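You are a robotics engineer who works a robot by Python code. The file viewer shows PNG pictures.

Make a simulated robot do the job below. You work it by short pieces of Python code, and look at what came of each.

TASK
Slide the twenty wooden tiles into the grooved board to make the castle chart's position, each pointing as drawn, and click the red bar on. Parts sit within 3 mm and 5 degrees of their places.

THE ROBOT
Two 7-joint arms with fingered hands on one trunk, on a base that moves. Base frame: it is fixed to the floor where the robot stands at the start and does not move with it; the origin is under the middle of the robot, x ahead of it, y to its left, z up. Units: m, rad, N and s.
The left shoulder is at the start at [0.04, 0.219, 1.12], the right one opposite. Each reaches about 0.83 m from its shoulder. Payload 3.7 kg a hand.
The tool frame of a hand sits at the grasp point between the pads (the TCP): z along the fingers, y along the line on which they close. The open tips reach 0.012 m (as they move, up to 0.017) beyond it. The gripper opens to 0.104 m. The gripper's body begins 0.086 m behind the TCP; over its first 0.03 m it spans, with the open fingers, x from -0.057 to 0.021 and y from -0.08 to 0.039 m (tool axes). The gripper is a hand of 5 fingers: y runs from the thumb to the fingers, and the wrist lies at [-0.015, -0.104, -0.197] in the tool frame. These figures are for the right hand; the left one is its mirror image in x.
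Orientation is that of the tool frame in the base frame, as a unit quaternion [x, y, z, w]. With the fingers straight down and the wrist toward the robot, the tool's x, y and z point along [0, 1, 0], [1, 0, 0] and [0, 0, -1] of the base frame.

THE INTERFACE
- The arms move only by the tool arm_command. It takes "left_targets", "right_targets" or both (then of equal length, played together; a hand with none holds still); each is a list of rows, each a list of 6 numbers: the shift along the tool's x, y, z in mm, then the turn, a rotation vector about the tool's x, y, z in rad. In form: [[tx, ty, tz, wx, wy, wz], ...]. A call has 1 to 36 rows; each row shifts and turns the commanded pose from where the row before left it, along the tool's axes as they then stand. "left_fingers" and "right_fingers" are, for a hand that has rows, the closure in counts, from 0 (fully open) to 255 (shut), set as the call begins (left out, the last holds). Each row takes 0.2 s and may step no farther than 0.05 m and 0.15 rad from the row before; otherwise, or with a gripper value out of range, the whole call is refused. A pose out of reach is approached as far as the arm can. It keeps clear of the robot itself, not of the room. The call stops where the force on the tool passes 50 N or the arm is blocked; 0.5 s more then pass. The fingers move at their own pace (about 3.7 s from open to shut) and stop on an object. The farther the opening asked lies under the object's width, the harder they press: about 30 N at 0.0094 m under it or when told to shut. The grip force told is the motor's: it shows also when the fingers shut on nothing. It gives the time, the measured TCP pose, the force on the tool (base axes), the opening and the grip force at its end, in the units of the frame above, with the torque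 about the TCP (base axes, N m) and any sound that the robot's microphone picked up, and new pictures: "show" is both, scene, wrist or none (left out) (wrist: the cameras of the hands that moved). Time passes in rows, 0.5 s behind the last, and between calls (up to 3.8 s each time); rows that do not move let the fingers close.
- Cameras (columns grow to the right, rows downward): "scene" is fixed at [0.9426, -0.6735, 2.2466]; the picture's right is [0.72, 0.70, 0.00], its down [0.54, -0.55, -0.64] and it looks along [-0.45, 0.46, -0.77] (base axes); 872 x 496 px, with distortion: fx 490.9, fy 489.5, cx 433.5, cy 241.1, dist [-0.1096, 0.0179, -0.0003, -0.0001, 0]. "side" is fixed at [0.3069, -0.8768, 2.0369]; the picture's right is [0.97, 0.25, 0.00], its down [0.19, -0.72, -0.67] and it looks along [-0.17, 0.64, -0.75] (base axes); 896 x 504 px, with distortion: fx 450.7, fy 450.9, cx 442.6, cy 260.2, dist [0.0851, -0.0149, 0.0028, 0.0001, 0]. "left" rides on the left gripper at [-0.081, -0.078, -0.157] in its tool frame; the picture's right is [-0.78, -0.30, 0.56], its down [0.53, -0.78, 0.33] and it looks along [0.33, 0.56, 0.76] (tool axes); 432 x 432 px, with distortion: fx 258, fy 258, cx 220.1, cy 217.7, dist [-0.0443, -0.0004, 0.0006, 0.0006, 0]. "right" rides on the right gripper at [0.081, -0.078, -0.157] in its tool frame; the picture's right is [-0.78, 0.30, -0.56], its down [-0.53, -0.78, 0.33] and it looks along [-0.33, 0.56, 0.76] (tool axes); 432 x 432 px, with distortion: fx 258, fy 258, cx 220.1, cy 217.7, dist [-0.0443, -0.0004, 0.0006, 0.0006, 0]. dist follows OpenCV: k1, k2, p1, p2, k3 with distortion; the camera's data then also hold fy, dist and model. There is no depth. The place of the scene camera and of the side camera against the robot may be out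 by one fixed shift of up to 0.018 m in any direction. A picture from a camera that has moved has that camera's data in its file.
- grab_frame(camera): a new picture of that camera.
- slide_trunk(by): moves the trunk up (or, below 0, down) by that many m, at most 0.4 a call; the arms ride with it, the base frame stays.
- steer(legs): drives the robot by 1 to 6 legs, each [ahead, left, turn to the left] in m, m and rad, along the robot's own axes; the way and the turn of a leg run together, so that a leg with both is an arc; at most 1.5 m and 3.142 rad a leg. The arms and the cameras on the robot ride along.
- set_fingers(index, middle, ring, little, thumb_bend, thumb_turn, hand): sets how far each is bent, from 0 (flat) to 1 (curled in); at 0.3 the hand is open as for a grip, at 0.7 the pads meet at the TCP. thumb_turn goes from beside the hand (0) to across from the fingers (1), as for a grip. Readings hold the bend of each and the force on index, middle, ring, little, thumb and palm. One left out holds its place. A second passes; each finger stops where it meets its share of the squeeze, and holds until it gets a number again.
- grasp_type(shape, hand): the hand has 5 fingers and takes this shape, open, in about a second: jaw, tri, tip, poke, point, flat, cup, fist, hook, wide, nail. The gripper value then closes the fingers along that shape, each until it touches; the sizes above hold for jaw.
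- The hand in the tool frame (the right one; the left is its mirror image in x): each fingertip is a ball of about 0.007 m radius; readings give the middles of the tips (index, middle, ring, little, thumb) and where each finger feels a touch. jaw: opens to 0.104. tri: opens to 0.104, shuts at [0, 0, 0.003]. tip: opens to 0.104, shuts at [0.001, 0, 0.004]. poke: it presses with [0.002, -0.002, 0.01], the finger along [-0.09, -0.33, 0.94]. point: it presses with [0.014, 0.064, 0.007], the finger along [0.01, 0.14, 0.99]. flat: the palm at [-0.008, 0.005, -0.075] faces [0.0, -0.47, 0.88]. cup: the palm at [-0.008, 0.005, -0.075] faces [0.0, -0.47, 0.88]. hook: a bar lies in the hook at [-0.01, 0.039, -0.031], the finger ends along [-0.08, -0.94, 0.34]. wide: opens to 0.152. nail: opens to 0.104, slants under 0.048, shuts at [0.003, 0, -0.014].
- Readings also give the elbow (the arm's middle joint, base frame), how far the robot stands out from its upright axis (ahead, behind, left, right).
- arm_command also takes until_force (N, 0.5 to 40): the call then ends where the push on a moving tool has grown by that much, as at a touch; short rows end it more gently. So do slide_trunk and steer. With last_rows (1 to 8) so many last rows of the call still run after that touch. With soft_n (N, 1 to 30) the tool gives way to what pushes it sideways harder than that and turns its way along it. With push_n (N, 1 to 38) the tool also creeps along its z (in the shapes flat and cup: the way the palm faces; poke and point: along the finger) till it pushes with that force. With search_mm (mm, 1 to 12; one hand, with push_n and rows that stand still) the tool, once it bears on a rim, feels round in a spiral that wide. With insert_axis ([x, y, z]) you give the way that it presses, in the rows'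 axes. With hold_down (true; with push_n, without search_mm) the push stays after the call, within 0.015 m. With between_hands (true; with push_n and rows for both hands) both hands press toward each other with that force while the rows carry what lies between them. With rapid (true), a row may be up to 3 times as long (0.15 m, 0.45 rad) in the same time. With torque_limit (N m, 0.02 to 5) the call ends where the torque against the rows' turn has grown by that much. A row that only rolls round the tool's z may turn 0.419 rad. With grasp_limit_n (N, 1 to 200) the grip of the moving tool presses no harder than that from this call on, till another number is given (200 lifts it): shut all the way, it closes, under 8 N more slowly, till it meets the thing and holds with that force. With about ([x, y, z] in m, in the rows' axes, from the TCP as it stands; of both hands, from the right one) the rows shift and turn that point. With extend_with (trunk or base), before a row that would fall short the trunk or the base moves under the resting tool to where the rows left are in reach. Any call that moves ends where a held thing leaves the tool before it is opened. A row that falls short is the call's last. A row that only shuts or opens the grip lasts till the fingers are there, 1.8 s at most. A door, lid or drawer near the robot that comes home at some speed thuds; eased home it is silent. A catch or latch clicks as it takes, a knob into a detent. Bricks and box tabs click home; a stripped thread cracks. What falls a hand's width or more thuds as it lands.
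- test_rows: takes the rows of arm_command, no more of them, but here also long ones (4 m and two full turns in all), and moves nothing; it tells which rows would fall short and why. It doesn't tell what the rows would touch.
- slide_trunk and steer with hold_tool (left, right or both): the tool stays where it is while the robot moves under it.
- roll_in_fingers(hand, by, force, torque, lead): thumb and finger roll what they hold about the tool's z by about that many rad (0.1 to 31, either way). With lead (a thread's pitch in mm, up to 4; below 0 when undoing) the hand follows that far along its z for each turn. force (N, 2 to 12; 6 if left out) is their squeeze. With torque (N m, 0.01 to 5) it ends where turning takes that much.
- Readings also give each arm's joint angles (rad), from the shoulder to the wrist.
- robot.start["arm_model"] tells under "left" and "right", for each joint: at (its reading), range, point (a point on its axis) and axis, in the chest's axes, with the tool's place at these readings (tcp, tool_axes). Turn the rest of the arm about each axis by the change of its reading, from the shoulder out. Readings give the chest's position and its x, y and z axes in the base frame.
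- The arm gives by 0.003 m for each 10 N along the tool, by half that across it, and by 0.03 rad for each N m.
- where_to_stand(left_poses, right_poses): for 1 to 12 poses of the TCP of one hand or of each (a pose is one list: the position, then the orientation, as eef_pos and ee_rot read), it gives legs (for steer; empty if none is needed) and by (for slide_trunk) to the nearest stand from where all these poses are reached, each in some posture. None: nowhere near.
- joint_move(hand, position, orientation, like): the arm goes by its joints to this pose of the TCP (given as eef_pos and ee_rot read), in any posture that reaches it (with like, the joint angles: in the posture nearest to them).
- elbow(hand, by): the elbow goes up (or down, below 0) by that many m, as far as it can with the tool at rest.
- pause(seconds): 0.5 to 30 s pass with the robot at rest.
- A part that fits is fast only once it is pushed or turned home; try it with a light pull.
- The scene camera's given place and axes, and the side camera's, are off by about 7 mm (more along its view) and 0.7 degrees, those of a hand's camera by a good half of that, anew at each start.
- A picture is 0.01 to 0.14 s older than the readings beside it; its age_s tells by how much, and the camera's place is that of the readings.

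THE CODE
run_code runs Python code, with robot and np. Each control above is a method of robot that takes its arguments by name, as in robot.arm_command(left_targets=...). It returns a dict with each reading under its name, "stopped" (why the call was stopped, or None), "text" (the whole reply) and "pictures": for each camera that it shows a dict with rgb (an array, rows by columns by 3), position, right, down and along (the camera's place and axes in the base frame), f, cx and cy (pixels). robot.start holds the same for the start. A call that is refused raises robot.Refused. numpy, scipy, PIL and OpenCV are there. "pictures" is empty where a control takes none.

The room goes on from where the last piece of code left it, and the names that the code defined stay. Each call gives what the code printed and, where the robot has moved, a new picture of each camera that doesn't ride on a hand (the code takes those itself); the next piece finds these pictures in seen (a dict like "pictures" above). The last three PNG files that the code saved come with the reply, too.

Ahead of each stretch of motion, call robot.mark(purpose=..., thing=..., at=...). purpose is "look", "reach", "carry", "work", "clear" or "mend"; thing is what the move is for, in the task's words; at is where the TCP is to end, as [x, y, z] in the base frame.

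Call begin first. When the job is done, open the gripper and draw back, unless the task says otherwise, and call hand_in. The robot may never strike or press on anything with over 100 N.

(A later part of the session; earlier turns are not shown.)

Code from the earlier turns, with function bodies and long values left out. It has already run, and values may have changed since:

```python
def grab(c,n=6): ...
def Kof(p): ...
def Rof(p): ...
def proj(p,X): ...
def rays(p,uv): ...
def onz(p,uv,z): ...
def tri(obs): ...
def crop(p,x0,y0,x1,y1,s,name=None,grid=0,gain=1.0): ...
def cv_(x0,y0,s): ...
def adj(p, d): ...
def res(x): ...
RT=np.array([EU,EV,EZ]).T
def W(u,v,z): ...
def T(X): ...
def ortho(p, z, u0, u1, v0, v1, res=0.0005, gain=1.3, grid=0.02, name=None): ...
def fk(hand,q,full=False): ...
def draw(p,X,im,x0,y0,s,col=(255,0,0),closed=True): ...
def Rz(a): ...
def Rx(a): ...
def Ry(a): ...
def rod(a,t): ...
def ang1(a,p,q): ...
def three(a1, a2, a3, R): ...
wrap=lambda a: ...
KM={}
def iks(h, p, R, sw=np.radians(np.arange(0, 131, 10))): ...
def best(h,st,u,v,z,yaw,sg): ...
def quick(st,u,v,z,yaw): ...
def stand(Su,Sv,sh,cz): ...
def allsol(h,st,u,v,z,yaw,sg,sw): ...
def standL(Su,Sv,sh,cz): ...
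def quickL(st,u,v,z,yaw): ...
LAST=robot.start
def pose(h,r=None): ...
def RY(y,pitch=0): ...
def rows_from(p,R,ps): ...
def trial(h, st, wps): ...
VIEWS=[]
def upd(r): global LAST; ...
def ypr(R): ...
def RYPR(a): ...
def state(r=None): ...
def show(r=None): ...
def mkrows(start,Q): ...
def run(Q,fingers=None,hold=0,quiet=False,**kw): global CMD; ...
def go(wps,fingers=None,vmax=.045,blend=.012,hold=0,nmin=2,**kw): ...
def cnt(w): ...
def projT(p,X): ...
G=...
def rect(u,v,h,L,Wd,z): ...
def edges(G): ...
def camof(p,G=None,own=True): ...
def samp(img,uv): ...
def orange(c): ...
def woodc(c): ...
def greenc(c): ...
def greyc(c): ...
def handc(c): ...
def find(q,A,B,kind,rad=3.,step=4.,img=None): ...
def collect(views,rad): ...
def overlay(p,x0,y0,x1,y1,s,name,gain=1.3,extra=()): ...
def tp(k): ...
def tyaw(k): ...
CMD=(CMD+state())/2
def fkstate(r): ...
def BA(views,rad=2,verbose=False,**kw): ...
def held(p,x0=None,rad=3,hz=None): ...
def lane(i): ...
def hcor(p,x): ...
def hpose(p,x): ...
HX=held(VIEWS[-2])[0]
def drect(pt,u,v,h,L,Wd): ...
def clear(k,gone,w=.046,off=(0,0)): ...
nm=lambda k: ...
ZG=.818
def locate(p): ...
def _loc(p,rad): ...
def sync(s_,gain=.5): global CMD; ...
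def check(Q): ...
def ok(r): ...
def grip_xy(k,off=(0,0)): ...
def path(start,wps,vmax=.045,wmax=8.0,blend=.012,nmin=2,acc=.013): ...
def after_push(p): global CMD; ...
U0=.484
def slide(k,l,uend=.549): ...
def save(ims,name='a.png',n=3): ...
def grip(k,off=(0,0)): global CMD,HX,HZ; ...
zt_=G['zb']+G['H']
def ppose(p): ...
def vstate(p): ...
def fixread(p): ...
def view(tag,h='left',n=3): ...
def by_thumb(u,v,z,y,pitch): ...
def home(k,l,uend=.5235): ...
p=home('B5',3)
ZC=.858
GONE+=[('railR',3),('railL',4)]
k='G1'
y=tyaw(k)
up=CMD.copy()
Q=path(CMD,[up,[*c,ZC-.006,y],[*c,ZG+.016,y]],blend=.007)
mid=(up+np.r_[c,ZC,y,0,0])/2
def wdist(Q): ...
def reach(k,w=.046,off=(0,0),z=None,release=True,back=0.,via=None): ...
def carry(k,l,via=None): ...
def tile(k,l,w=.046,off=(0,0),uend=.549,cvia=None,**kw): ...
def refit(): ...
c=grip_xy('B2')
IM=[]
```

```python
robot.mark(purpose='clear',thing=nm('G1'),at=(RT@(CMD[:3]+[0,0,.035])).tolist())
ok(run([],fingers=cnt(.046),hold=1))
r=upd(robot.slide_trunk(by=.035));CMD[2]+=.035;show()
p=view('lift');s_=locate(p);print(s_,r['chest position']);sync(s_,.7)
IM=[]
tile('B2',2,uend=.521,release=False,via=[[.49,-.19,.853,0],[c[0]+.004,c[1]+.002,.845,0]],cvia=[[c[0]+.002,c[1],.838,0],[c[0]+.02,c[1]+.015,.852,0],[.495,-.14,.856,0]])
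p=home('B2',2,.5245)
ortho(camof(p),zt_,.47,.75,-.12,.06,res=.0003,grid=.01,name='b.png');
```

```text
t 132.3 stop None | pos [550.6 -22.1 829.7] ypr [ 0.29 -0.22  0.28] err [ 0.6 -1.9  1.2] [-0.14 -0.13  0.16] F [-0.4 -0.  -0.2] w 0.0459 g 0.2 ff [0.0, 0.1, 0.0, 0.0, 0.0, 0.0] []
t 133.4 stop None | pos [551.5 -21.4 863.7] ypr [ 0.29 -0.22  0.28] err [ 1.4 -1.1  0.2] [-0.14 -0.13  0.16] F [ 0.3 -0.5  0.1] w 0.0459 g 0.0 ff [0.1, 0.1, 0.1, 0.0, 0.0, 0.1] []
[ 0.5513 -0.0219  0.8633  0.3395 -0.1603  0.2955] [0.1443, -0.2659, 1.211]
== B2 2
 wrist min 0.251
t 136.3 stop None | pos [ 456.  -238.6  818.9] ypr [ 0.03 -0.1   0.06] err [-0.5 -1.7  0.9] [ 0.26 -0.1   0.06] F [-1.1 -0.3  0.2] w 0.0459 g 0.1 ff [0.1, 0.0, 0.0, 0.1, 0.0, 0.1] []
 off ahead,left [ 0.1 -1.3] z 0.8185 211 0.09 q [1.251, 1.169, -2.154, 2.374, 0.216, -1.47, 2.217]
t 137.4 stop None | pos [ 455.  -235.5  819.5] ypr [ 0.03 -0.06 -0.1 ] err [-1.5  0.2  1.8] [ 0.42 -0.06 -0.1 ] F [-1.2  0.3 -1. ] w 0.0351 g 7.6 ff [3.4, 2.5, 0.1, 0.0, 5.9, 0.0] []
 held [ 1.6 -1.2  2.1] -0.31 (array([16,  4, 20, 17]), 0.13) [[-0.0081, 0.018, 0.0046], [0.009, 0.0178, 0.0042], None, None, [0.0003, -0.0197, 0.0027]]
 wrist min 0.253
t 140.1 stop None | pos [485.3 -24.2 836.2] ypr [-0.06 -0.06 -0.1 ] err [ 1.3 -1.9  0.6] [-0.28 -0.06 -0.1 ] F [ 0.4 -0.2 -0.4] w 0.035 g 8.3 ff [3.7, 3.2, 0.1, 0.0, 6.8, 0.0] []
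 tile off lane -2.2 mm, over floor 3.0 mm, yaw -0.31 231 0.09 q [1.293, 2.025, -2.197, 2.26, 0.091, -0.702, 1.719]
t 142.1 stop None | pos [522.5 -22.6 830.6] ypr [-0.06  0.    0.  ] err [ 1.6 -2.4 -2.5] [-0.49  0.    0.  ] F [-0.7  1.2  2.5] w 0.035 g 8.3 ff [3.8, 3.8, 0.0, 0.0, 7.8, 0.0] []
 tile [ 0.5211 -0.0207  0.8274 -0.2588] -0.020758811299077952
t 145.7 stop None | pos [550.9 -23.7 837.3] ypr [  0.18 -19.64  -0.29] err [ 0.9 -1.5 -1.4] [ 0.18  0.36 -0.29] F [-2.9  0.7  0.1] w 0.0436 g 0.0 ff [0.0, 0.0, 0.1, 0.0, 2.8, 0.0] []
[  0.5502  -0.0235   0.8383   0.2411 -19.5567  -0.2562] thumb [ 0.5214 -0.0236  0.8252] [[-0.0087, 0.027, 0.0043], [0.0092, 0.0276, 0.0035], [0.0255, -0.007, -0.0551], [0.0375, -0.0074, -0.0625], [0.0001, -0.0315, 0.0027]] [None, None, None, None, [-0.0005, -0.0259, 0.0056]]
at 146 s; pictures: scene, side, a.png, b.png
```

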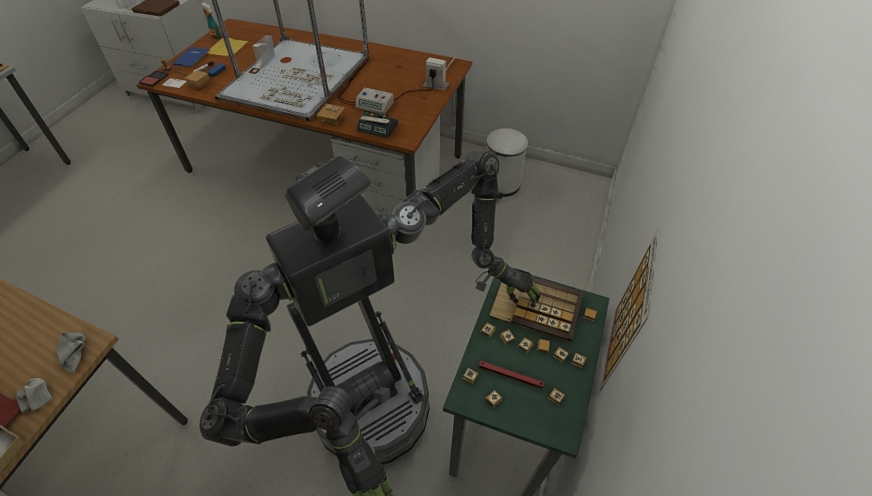

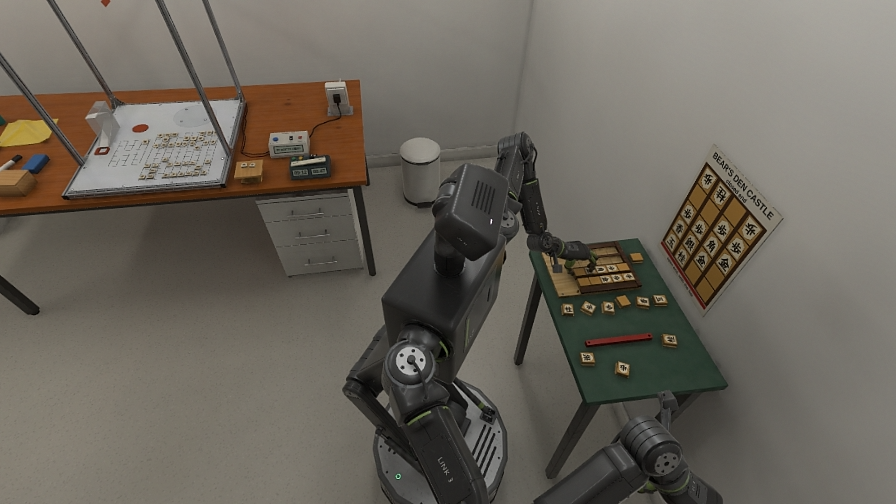

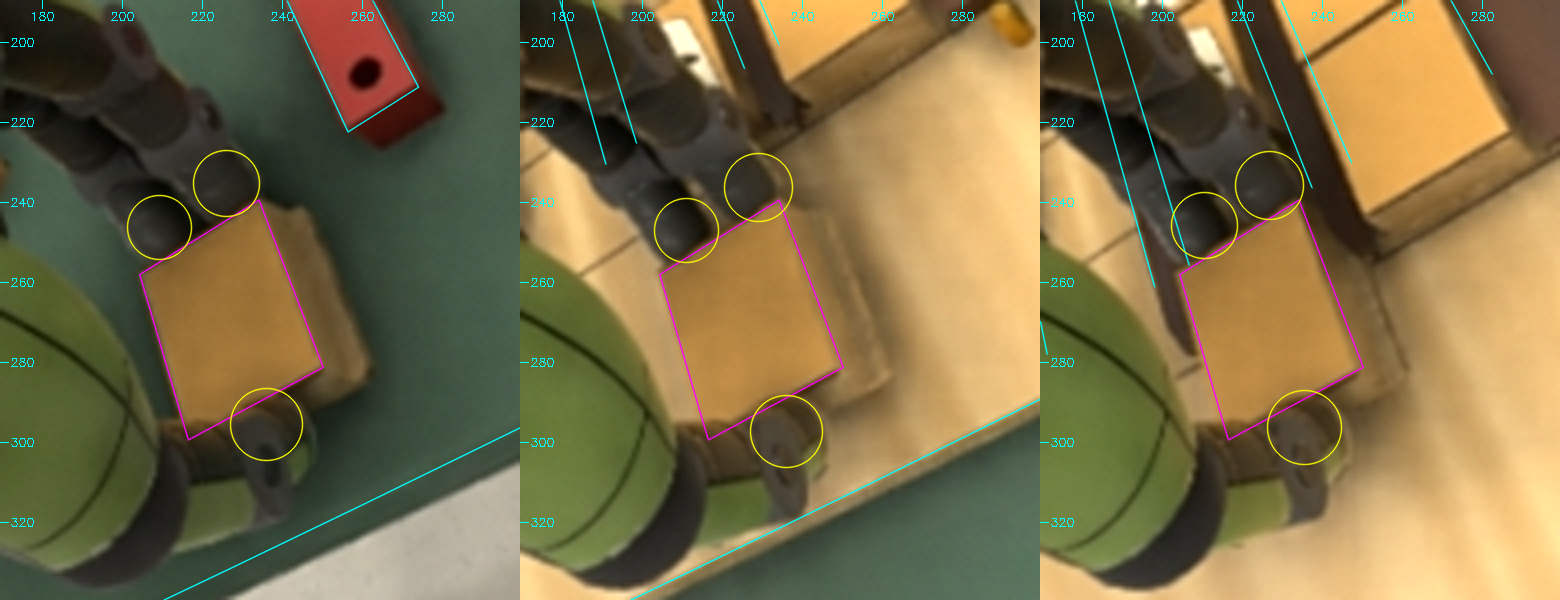

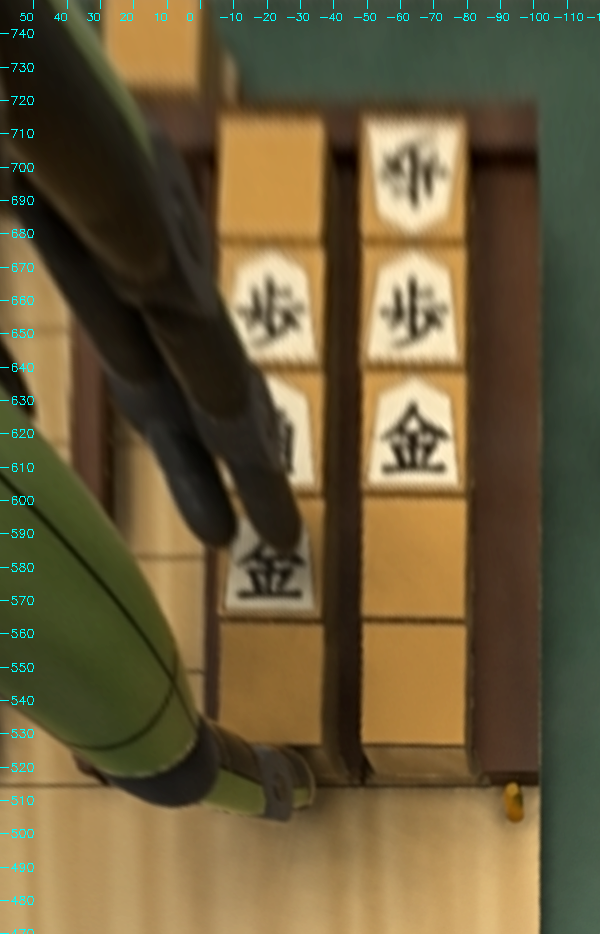

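```python
_edges=edges;SEAT=[]
def edges(G):
    E=_edges(G)
    for k in SEAT:
        c=rect(G[k+'u'],G[k+'v'],G[k+'h'],G['Lt'],G['Wt'],G['zs'])
        for i in range(4): E[(k,i)]=(c[i],c[(i+1)%4],'tile')
    return E
G['zs']=G['zb']+G['H']
def seat(l,tag):
    n=[v['tag'] for v in VIEWS].index(tag)
    for j in range(5):
        k='Z%d%d'%(l,j);SEAT.append(k);G[k+'u']=.5450+.0378*(4-j);G[k+'v']=lane(l);G[k+'h']=0.
        for v in VIEWS[:n]:v['gone'].add(k)
    GONE.extend([('railR',l),('railL',l+1)])
seat(3,'home_B5');seat(2,'home_B2');refit();refit()
print(G['zs'],G['zb']+G['H']);print([(k,round(G[k+'u']*1000,1),round(G[k+'v']*1000,1)) for k in SEAT])
IM=[]
tile('N2',1,release=False,back=.003);tile('B1',1)
```

```text
{'left3': -1.6, 'left4': -2.4, 'left5': -7.1, 'bv': 0.7, 'zb': 813.1} apron edge 0.4508
{'left3': -1.6, 'left4': -2.4, 'left5': -7.1, 'bv': 0.7, 'zb': 813.1} apron edge 0.4508
0.8289246938259229 0.830323414396656
[('Z30', 699.1, -63.8), ('Z31', 659.1, -63.7), ('Z32', 621.5, -63.9), ('Z33', 583.9, -63.9), ('Z34', 545.8, -63.8), ('Z20', 699.4, -20.7), ('Z21', 659.0, -20.7), ('Z22', 621.3, -20.7), ('Z23', 584.0, -20.4), ('Z24', 545.9, -20.6)]
== N2 1
 wrist min 0.325
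t 150.7 stop None | pos [ 728.  -303.1  819.5] ypr [-16.48  -0.24  -0.09] err [1.  0.2 1.5] [ 0.18 -0.24 -0.09] F [-1.1  0.6 -0.1] w 0.0466 g 0.1 ff [0.0, 0.0, 0.0, 0.0, 0.0, 0.0] []
 off ahead,left [0.3 0. ] z 0.8187 80 0.08 q [1.066, 0.997, -1.463, 1.379, 0.747, -0.794, 1.08]
t 152.0 stop None | pos [ 728.1 -303.1  819.6] ypr [-16.48  -0.24  -0.09] err [1.1 0.3 1.6] [ 0.18 -0.24 -0.09] F [-0.5  0.5  0.7] w 0.0358 g 8.2 ff [3.5, 3.0, 0.0, 0.0, 6.5, 0.1] []
 held [ 1.2 -0.8  1.5] -0.48 (array([16,  4, 21, 17]), 0.13) [[-0.0094, 0.0193, 0.0048], [0.0082, 0.0192, 0.0041], None, None, [0.0004, -0.0191, 0.0029]]
 wrist min 0.308
t 155.9 stop None | pos [484.7  22.  834.3] ypr [0.29 0.   0.  ] err [ 0.7  1.  -0.5] [-0.09  0.    0.  ] F [-0.2  0.3  0.7] w 0.0345 g 8.4 ff [3.6, 3.2, 0.0, 0.1, 6.8, 0.0] []
 tile off lane 1.6 mm, over floor 1.7 mm, yaw -0.30 408 0.15 q [1.035, 2.044, -2.072, 2.166, -0.096, -0.532, 1.957]
t 159.1 stop None | pos [550.5  20.2 830.9] ypr [0.7  0.16 0.03] err [ 0.9  0.8 -2.7] [0.13 0.16 0.03] F [-0.4 -0.   1.8] w 0.0348 g 7.5 ff [3.5, 3.0, 0.1, 0.1, 7.2, 0.1] []
 tile [0.5495 0.022  0.8285 0.1412] 0.022240544495717995
== B1 1
 wrist min 0.355
t 165.4 stop None | pos [ 647.6 -147.4  817.2] ypr [-83.31   0.25  -0.05] err [-0.4  1.1 -0.8] [-0.06  0.25 -0.05] F [0.7 1.1 0.5] w 0.0454 g 0.1 ff [0.0, 0.1, 0.1, 0.0, 0.1, 0.1] []
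 off ahead,left [ 0.4 -1.8] z 0.8174 372 0.2 q [0.211, 1.232, -0.442, 1.292, -1.208, 0.977, 1.895]
t 166.5 stop None | pos [ 649.8 -148.5  818. ] ypr [-83.31   0.25  -0.05] err [ 0.3 -0.4 -0.3] [-0.06  0.25 -0.05] F [-0.2 -0.3 -0.5] w 0.0352 g 7.9 ff [3.2, 3.0, 0.1, 0.0, 6.1, 0.0] []
 held [ 1.7 -1.2 -0.3] 0.63 (array([16,  4,  9, 17]), 0.13) [[-0.009, 0.019, 0.0039], [0.0092, 0.0198, 0.0036], None, None, [-0.0002, -0.0189, 0.004]]
 wrist min 0.312
t 170.7 stop None | pos [486.8  20.  832.2] ypr [-0.8   0.13 -0.22] err [ 2.8 -0.6 -0.9] [-0.06  0.13 -0.22] F [-0.4  0.6 -0.5] w 0.0321 g 8.0 ff [3.5, 3.9, 0.0, 0.0, 7.5, 0.0] []
 tile off lane 0.1 mm, over floor 1.6 mm, yaw -0.11 382 0.15 q [0.948, 2.019, -2.018, 2.159, -0.162, -0.525, 2.047]
t 173.7 stop None | pos [550.8  21.  829.6] ypr [-0.79 -0.06 -0.1 ] err [ 2.5  0.6 -2.4] [-0.07 -0.06 -0.1 ] F [-1.1  0.5  1.8] w 0.032 g 7.5 ff [3.6, 5.7, 0.0, 0.0, 7.6, 0.2] []
 tile [ 0.5487  0.0226  0.8294 -0.1965] 0.022240544495717995
at 174 s; pictures: scene, side, b.png, a.png
```

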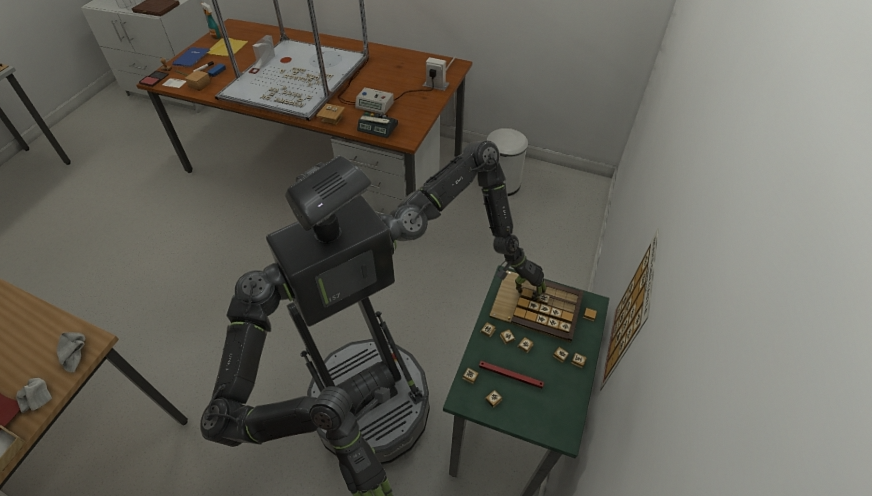

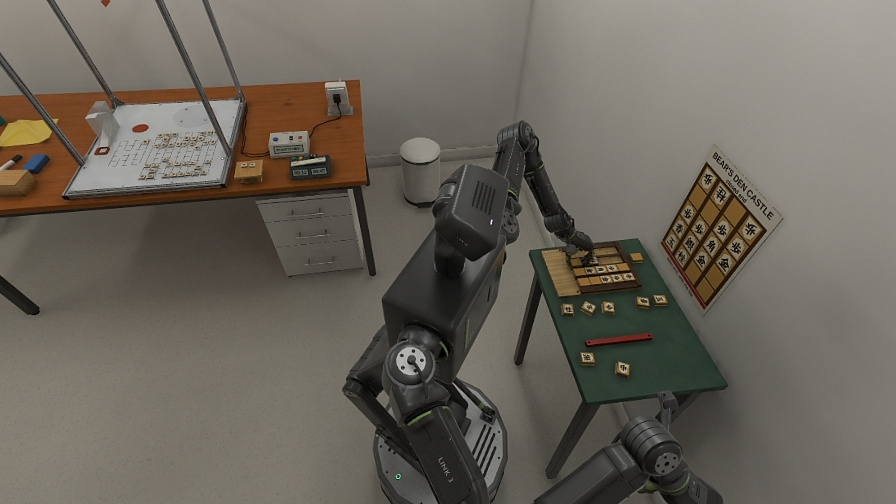

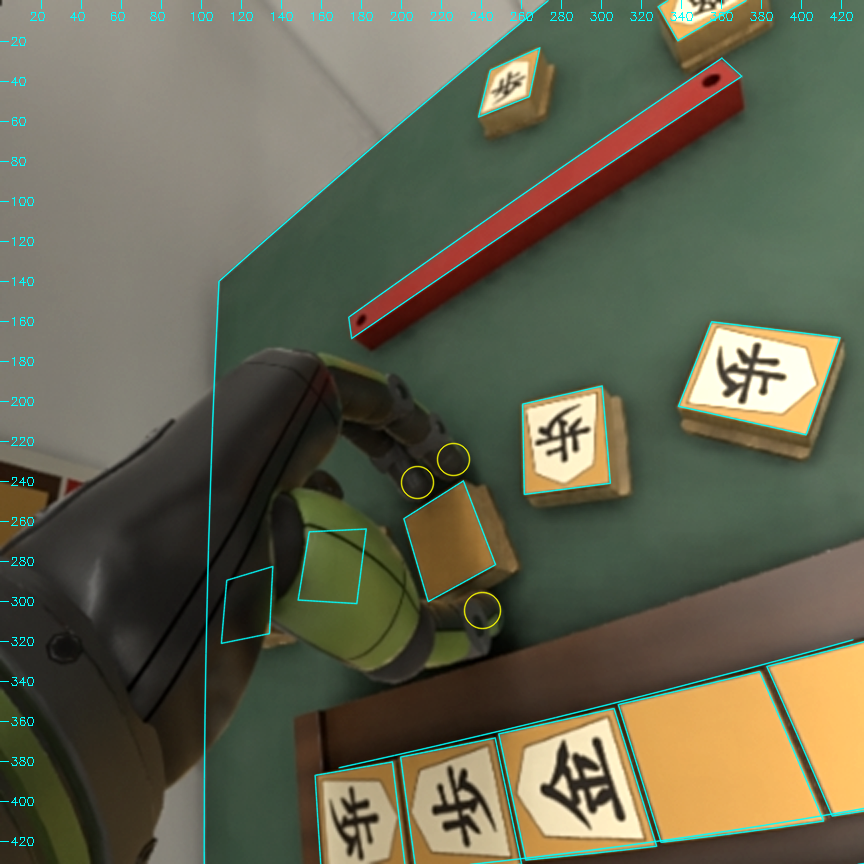

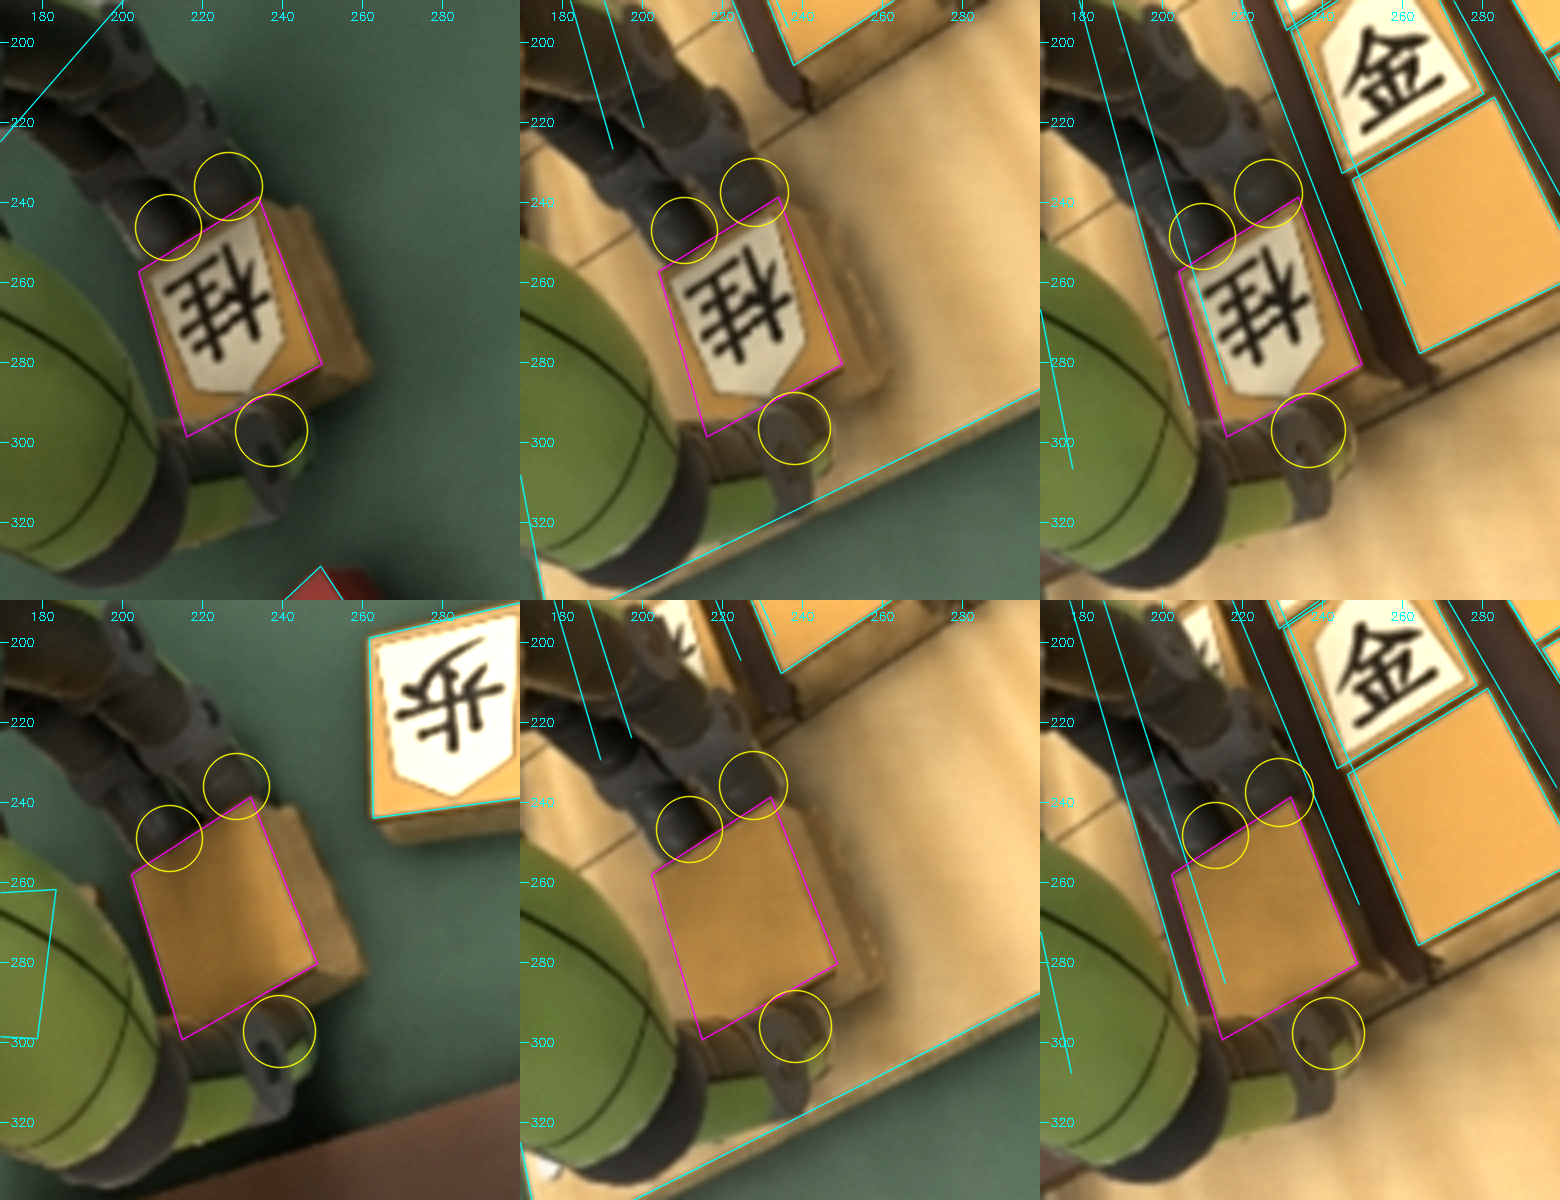

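```python
def roundtrip(k,l):
    c=grip_xy(k);y=tyaw(k);up=CMD.copy();up[2]=ZC;up[4:]=0;a=np.r_[c,ZC,y,0,0];b=np.r_[U0,lane(l),ZC,0,0,0]
    check([up]+[up+(a-up)*f for f in(.25,.5,.75,1)]+[np.r_[c,ZG,y,0,0]]+[a+(b-a)*f for f in(0,.25,.5,.75,1)]+[np.r_[U0,lane(l),.83,0,0,0],np.r_[.55,lane(l),.83,0,0,0]])
refit()
IM=[]
roundtrip('P2',1);tile('P2',1)
roundtrip('S',1);c=grip_xy('S');y=tyaw('S')
tile('S',1,cvia=[[c[0]+.002,c[1],.845,y],[c[0]+.014,c[1]+.015,.856,y],[.50,-.15,.858,y/2]])
```

```text
{'left3': -1.5, 'left4': -2.3, 'left5': -7.2, 'bv': 0.6, 'zb': 813.0} apron edge 0.4508
== P2 1
 wrist min 0.327
t 178.8 stop None | pos [ 594.8 -165.4  818.2] ypr [72.99 -0.11 -0.12] err [-0.1 -1.4  0.2] [-0.25 -0.11 -0.12] F [-0.4  0.2 -0.6] w 0.0463 g 0.1 ff [0.0, 0.0, 0.0, 0.0, 0.0, 0.1] []
 off ahead,left [ 0.3 -1.1] z 0.8186 297 0.15 q [0.92, 1.091, -1.372, 1.726, 0.86, -1.791, 2.581]
t 179.8 stop None | pos [ 596.2 -165.   818.4] ypr [73.57 -0.11 -0.12] err [ 2.2 -1.   0.7] [ 0.12 -0.11 -0.12] F [ 1.1 -0.2  0.1] w 0.0355 g 8.2 ff [1.8, 2.5, 0.0, 0.0, 4.1, 0.1] []
 held [ 1.1 -1.7  1. ] -1.15 (array([16,  4, 21, 17]), 0.2) [[-0.0095, 0.0176, 0.0041], [0.0095, 0.0178, 0.0033], None, None, [0.0001, -0.0209, 0.0028]]
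 wrist min 0.29
t 183.5 stop None | pos [485.   21.6 833.9] ypr [ 0.86  0.13 -0.22] err [ 1.   0.6 -0.3] [-0.2   0.13 -0.22] F [-0.1 -0.6  0.7] w 0.0347 g 7.9 ff [3.2, 4.0, 0.0, 0.0, 7.0, 0.0] []
 tile off lane 0.9 mm, over floor 2.1 mm, yaw -0.35 343 0.14 q [0.791, 1.995, -1.918, 2.168, -0.227, -0.559, 2.19]
t 186.7 stop None | pos [551.1  21.5 830.8] ypr [ 1.37 -0.25  0.03] err [ 0.9  1.5 -1.8] [ 0.05 -0.25  0.03] F [ 0.  -0.8  2.7] w 0.0351 g 7.7 ff [2.9, 4.7, 0.1, 0.0, 7.4, 0.0] []
 tile [0.5485 0.0223 0.828  0.199 ] 0.02210430746378722
== S 1
 wrist min 0.264
t 191.4 stop None | pos [ 462.7 -330.   817.9] ypr [-9.   -0.11  0.23] err [ 1.  -0.  -0.1] [ 0.07 -0.11  0.23] F [ 0.7 -0.3  0. ] w 0.0462 g 0.1 ff [0.0, 0.0, 0.0, 0.0, 0.1, 0.0] []
 off ahead,left [-0.1 -0.8] z 0.8186 132 0.08 q [0.728, 0.96, -1.417, 2.238, 0.225, -1.58, 1.789]
t 193.4 stop None | pos [ 462.6 -330.3  817.8] ypr [-9.   -0.11  0.23] err [ 0.9 -0.3 -0.2] [ 0.07 -0.11  0.23] F [-0.1 -1.3  2.8] w 0.0329 g 7.9 ff [4.1, 4.1, 0.1, 0.1, 7.6, 0.0] []
 held [ 2.  -1.6  1.2] 0.93 (array([16,  4, 17, 17]), 0.22) [[-0.0088, 0.0187, 0.005], [0.0096, 0.0179, 0.0041], None, None, [-0.0004, -0.0202, 0.0024]]
 wrist min 0.26
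t 196.9 stop None | pos [485.1  20.4 831.8] ypr [-1.37 -0.29 -0.22] err [ 1.1  0.3 -2.5] [-0.34 -0.29 -0.22] F [-0.5 -0.2  0.2] w 0.0329 g 8.1 ff [3.7, 3.8, 0.1, 0.0, 7.6, 0.0] []
 tile off lane 0.7 mm, over floor 0.5 mm, yaw -0.48 352 0.13 q [0.712, 1.983, -1.876, 2.157, -0.319, -0.545, 2.271]
t 200.0 stop None | pos [551.1  20.1 831.2] ypr [-0.79 -0.13 -0.19] err [ 1.7  0.7 -3.1] [-0.15 -0.13 -0.19] F [0.7 0.6 1.2] w 0.0326 g 8.0 ff [4.1, 3.6, 0.1, 0.0, 7.4, 0.1] []
 tile [0.5493 0.0221 0.829  0.025 ] 0.02210430746378722
at 200 s; pictures: scene, side, b.png, a.png
```

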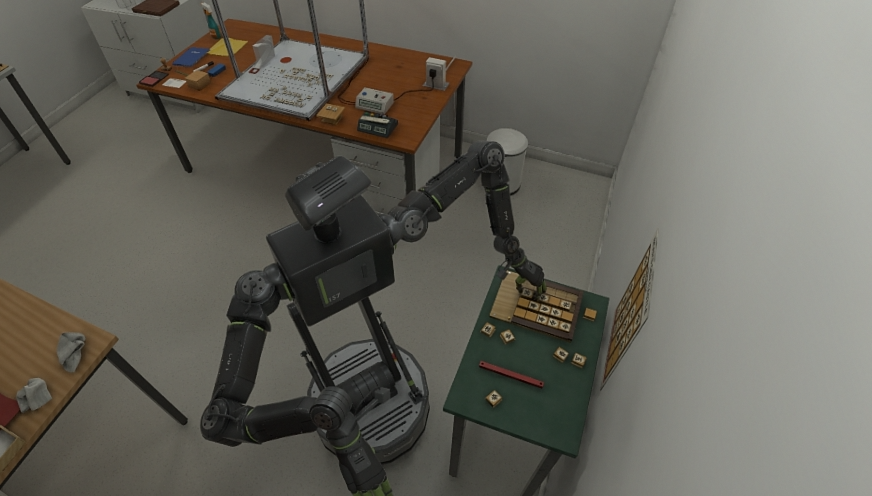

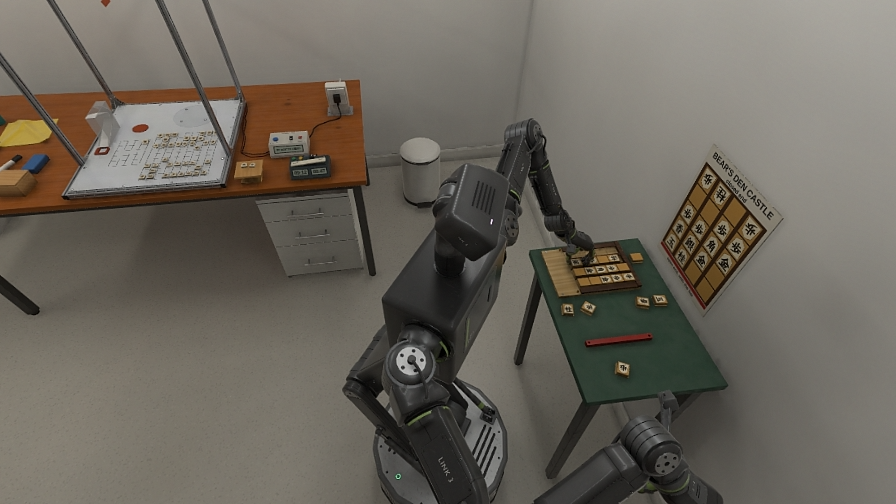

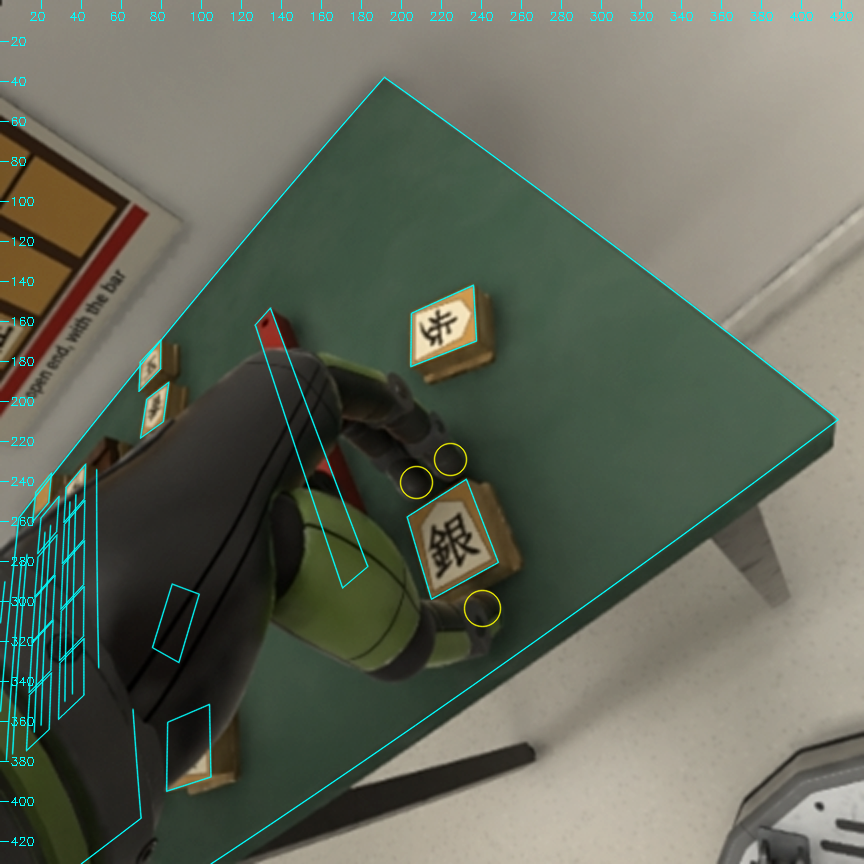

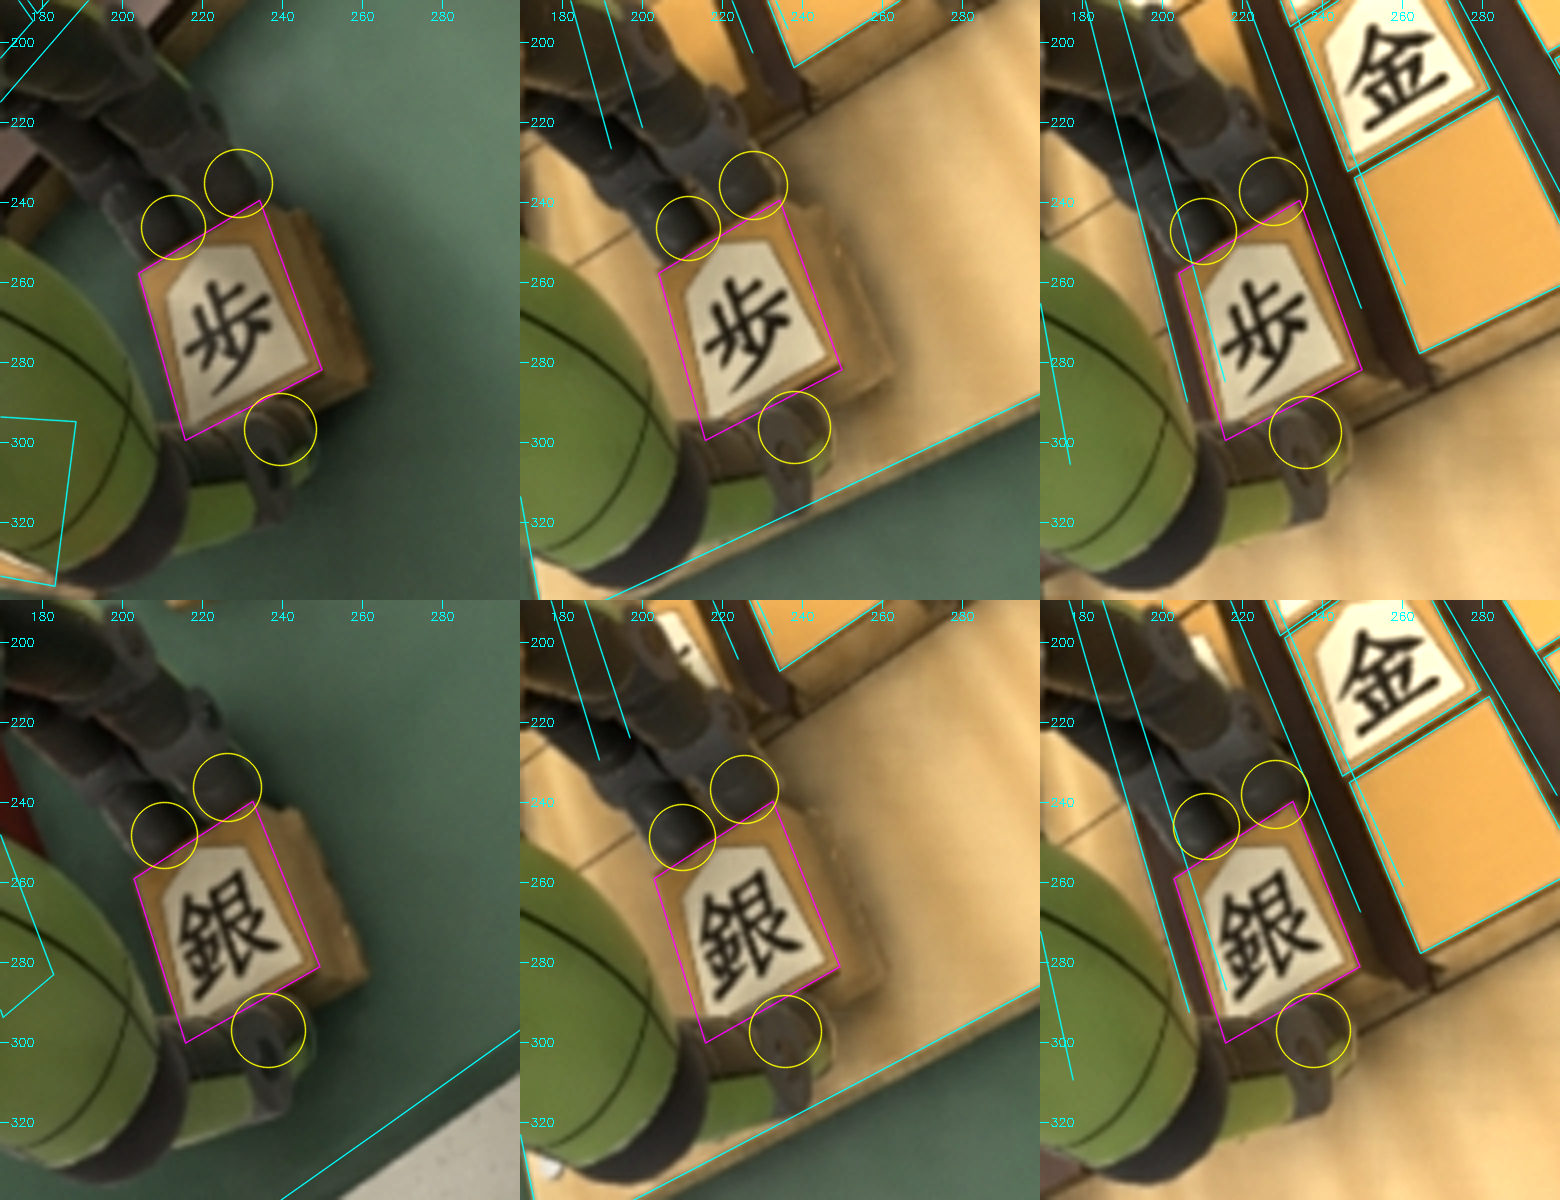

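```python
def sols(q,sw=np.arange(40,141,10)):
    A=np.array(LAST['chest axes']).T;p=A.T@(RT@q[:3]-LAST['chest position']);R=A.T@RT@RYPR(q[3:])
    return iks('left',p,R,np.radians(sw))
c=grip_xy('N1');y=tyaw('N1')
for z in (ZG,ZC):
    for x in sols(np.r_[c,z,y,0,0]):
        if x[1][5]<0 and x[3]>-.15: print(z,round(np.degrees(x[0])),np.round(x[1],2),round(x[3],2))
roundtrip('N1',1)
up=CMD.copy();up[2]=ZC
print(wdist(path(CMD,[up,[*c,ZC-.006,y],[*c,ZG+.016,y]],blend=.007)))
print(wdist(path(np.r_[c,ZG,y,0,0],[[*c,ZC,y],[U0,lane(1),ZC,0]],blend=.007)))
```

```text
0.818 80 [ 0.36  1.08 -0.91  2.14  0.74 -2.06  2.85] -0.06
0.818 90 [ 0.66  1.15 -1.27  2.14  0.86 -1.95  2.97] 0.03
0.818 100 [ 1.03  1.16 -1.7   2.14  0.97 -1.83  3.07] -0.07
0.818 110 [ 1.36  1.11 -2.1   2.14  1.06 -1.69 -3.13] -0.13
0.818 120 [ 1.6   1.02 -2.4   2.14  1.14 -1.55 -3.06] -0.05
0.858 80 [ 0.43  1.13 -0.88  2.22  0.84 -2.14  2.87] -0.13
0.858 90 [ 0.77  1.2  -1.28  2.22  0.97 -2.01  2.98] -0.01
0.858 100 [ 1.19  1.21 -1.77  2.22  1.07 -1.88  3.08] -0.07
0.858 110 [ 1.55  1.15 -2.19  2.22  1.15 -1.73 -3.13] -0.13
0.858 120 [ 1.79  1.04 -2.49  2.22  1.22 -1.58 -3.07] -0.07
0.858 140 [-1.13  2.37  0.3   2.22  1.34 -1.27 -2.98] 0.02
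[0.3643 0.3568 0.3494 0.3387 0.3231 0.306  0.2928 0.2843 0.2805 0.2813 0.2861 0.2933 0.3003 0.3058 0.3102 0.3171 0.3198]
[0.3257 0.3161 0.3082 0.3022 0.294  0.2824 0.27   0.2605 0.255  0.2541 0.2581 0.267  0.2793 0.2912 0.3009 0.3071 0.3092]
at 200 s; pictures: scene, side
```

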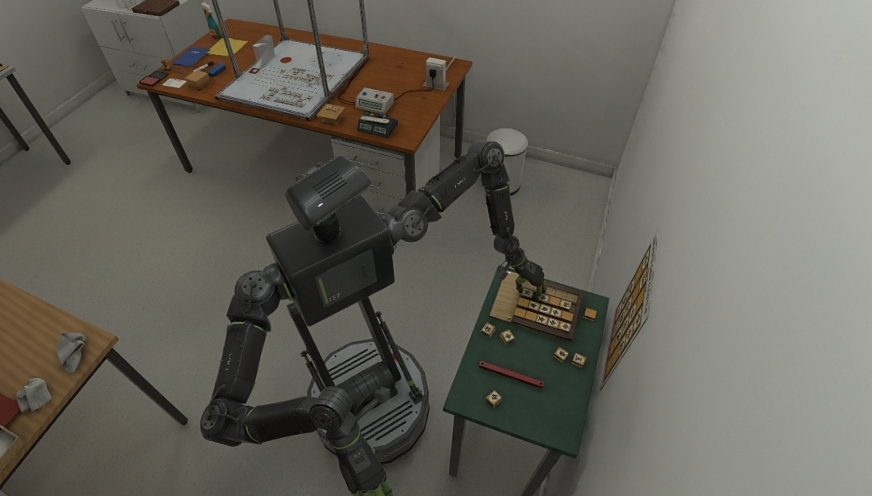

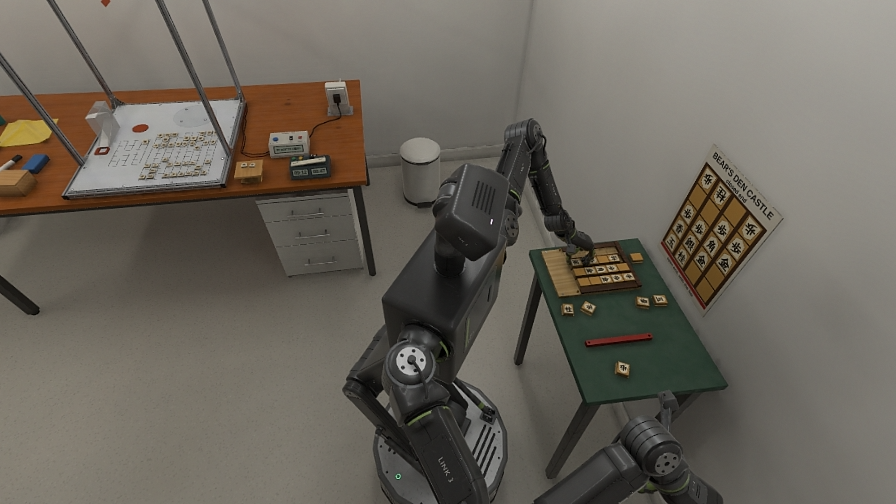

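```python
_tyaw=tyaw
def tyaw(k): return _tyaw(k)-(2.5 if k=='N1' else 0)
c=grip_xy('N1');y=tyaw('N1');IM=[]
p=reach('N1',.048,z=.835,via=[[c[0]+.02,c[1]+.03,.852,y*.83],[*c,.843,y]])
overlay(p,0,0,432,432,2,'b.png');s_=vstate(p);print(s_,LAST['chest position'])
d=np.r_[c,.835,y,0,0]-s_
if np.linalg.norm(d[:3])<.003 and abs(d[3:]).max()<1.5:
    d[3:]=0;d*=.7
    ok(go([CMD+d+[0,0,ZG-.835,0,0,0]]));p=view('at2_N1');print(locate(p),LAST['left_joint angles'])
    IM.append(grip('N1'));save(IM)
```

```text
wrist min 0.283
t 204.5 stop None | pos [ 463.6 -154.6  835.8] ypr [74.48 -0.11 -0.12] err [-0.7 -1.1  0.8] [-0.07 -0.11 -0.12] F [ 0.1 -0.1  0.6] w 0.048 g 0.1 ff [0.1, 0.1, 0.0, 0.2, 0.0, 0.0] []
 off ahead,left [0.3 0.5] z 0.836 289 0.15 q [0.661, 1.176, -1.241, 2.203, 0.867, -1.988, 2.939]
[ 0.4639 -0.1531  0.836  74.4874  0.0212  0.0374] [0.1449, -0.266, 1.2141]
t 205.6 stop None | pos [ 464.4 -154.1  818.2] ypr [74.48  0.01 -0.11] err [-0.2 -0.4  0.9] [-0.07  0.01 -0.11] F [ 0.3 -0.5 -0.6] w 0.048 g 0.0 ff [0.0, 0.0, 0.0, 0.0, 0.0, 0.0] []
[ 0.4642 -0.1534  0.8182 74.3916  0.0391 -0.0013] [0.637, 1.154, -1.258, 2.161, 0.827, -1.953, 2.937]
t 207.1 stop None | pos [ 464.4 -154.   818.2] ypr [74.48  0.01 -0.11] err [-0.2 -0.3  0.9] [-0.07  0.01 -0.11] F [ 0.   0.  -1.3] w 0.0339 g 8.1 ff [4.1, 3.7, 0.1, 0.1, 7.8, 0.0] []
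 held [ 1.5 -1.3  0.8] 1.1 (array([16,  4, 20, 17]), 0.18) [[-0.009, 0.0175, 0.0041], [0.0075, 0.018, 0.0039], None, None, [0.0, -0.0194, 0.0035]]
at 207 s; pictures: scene, side, b.png, a.png
```

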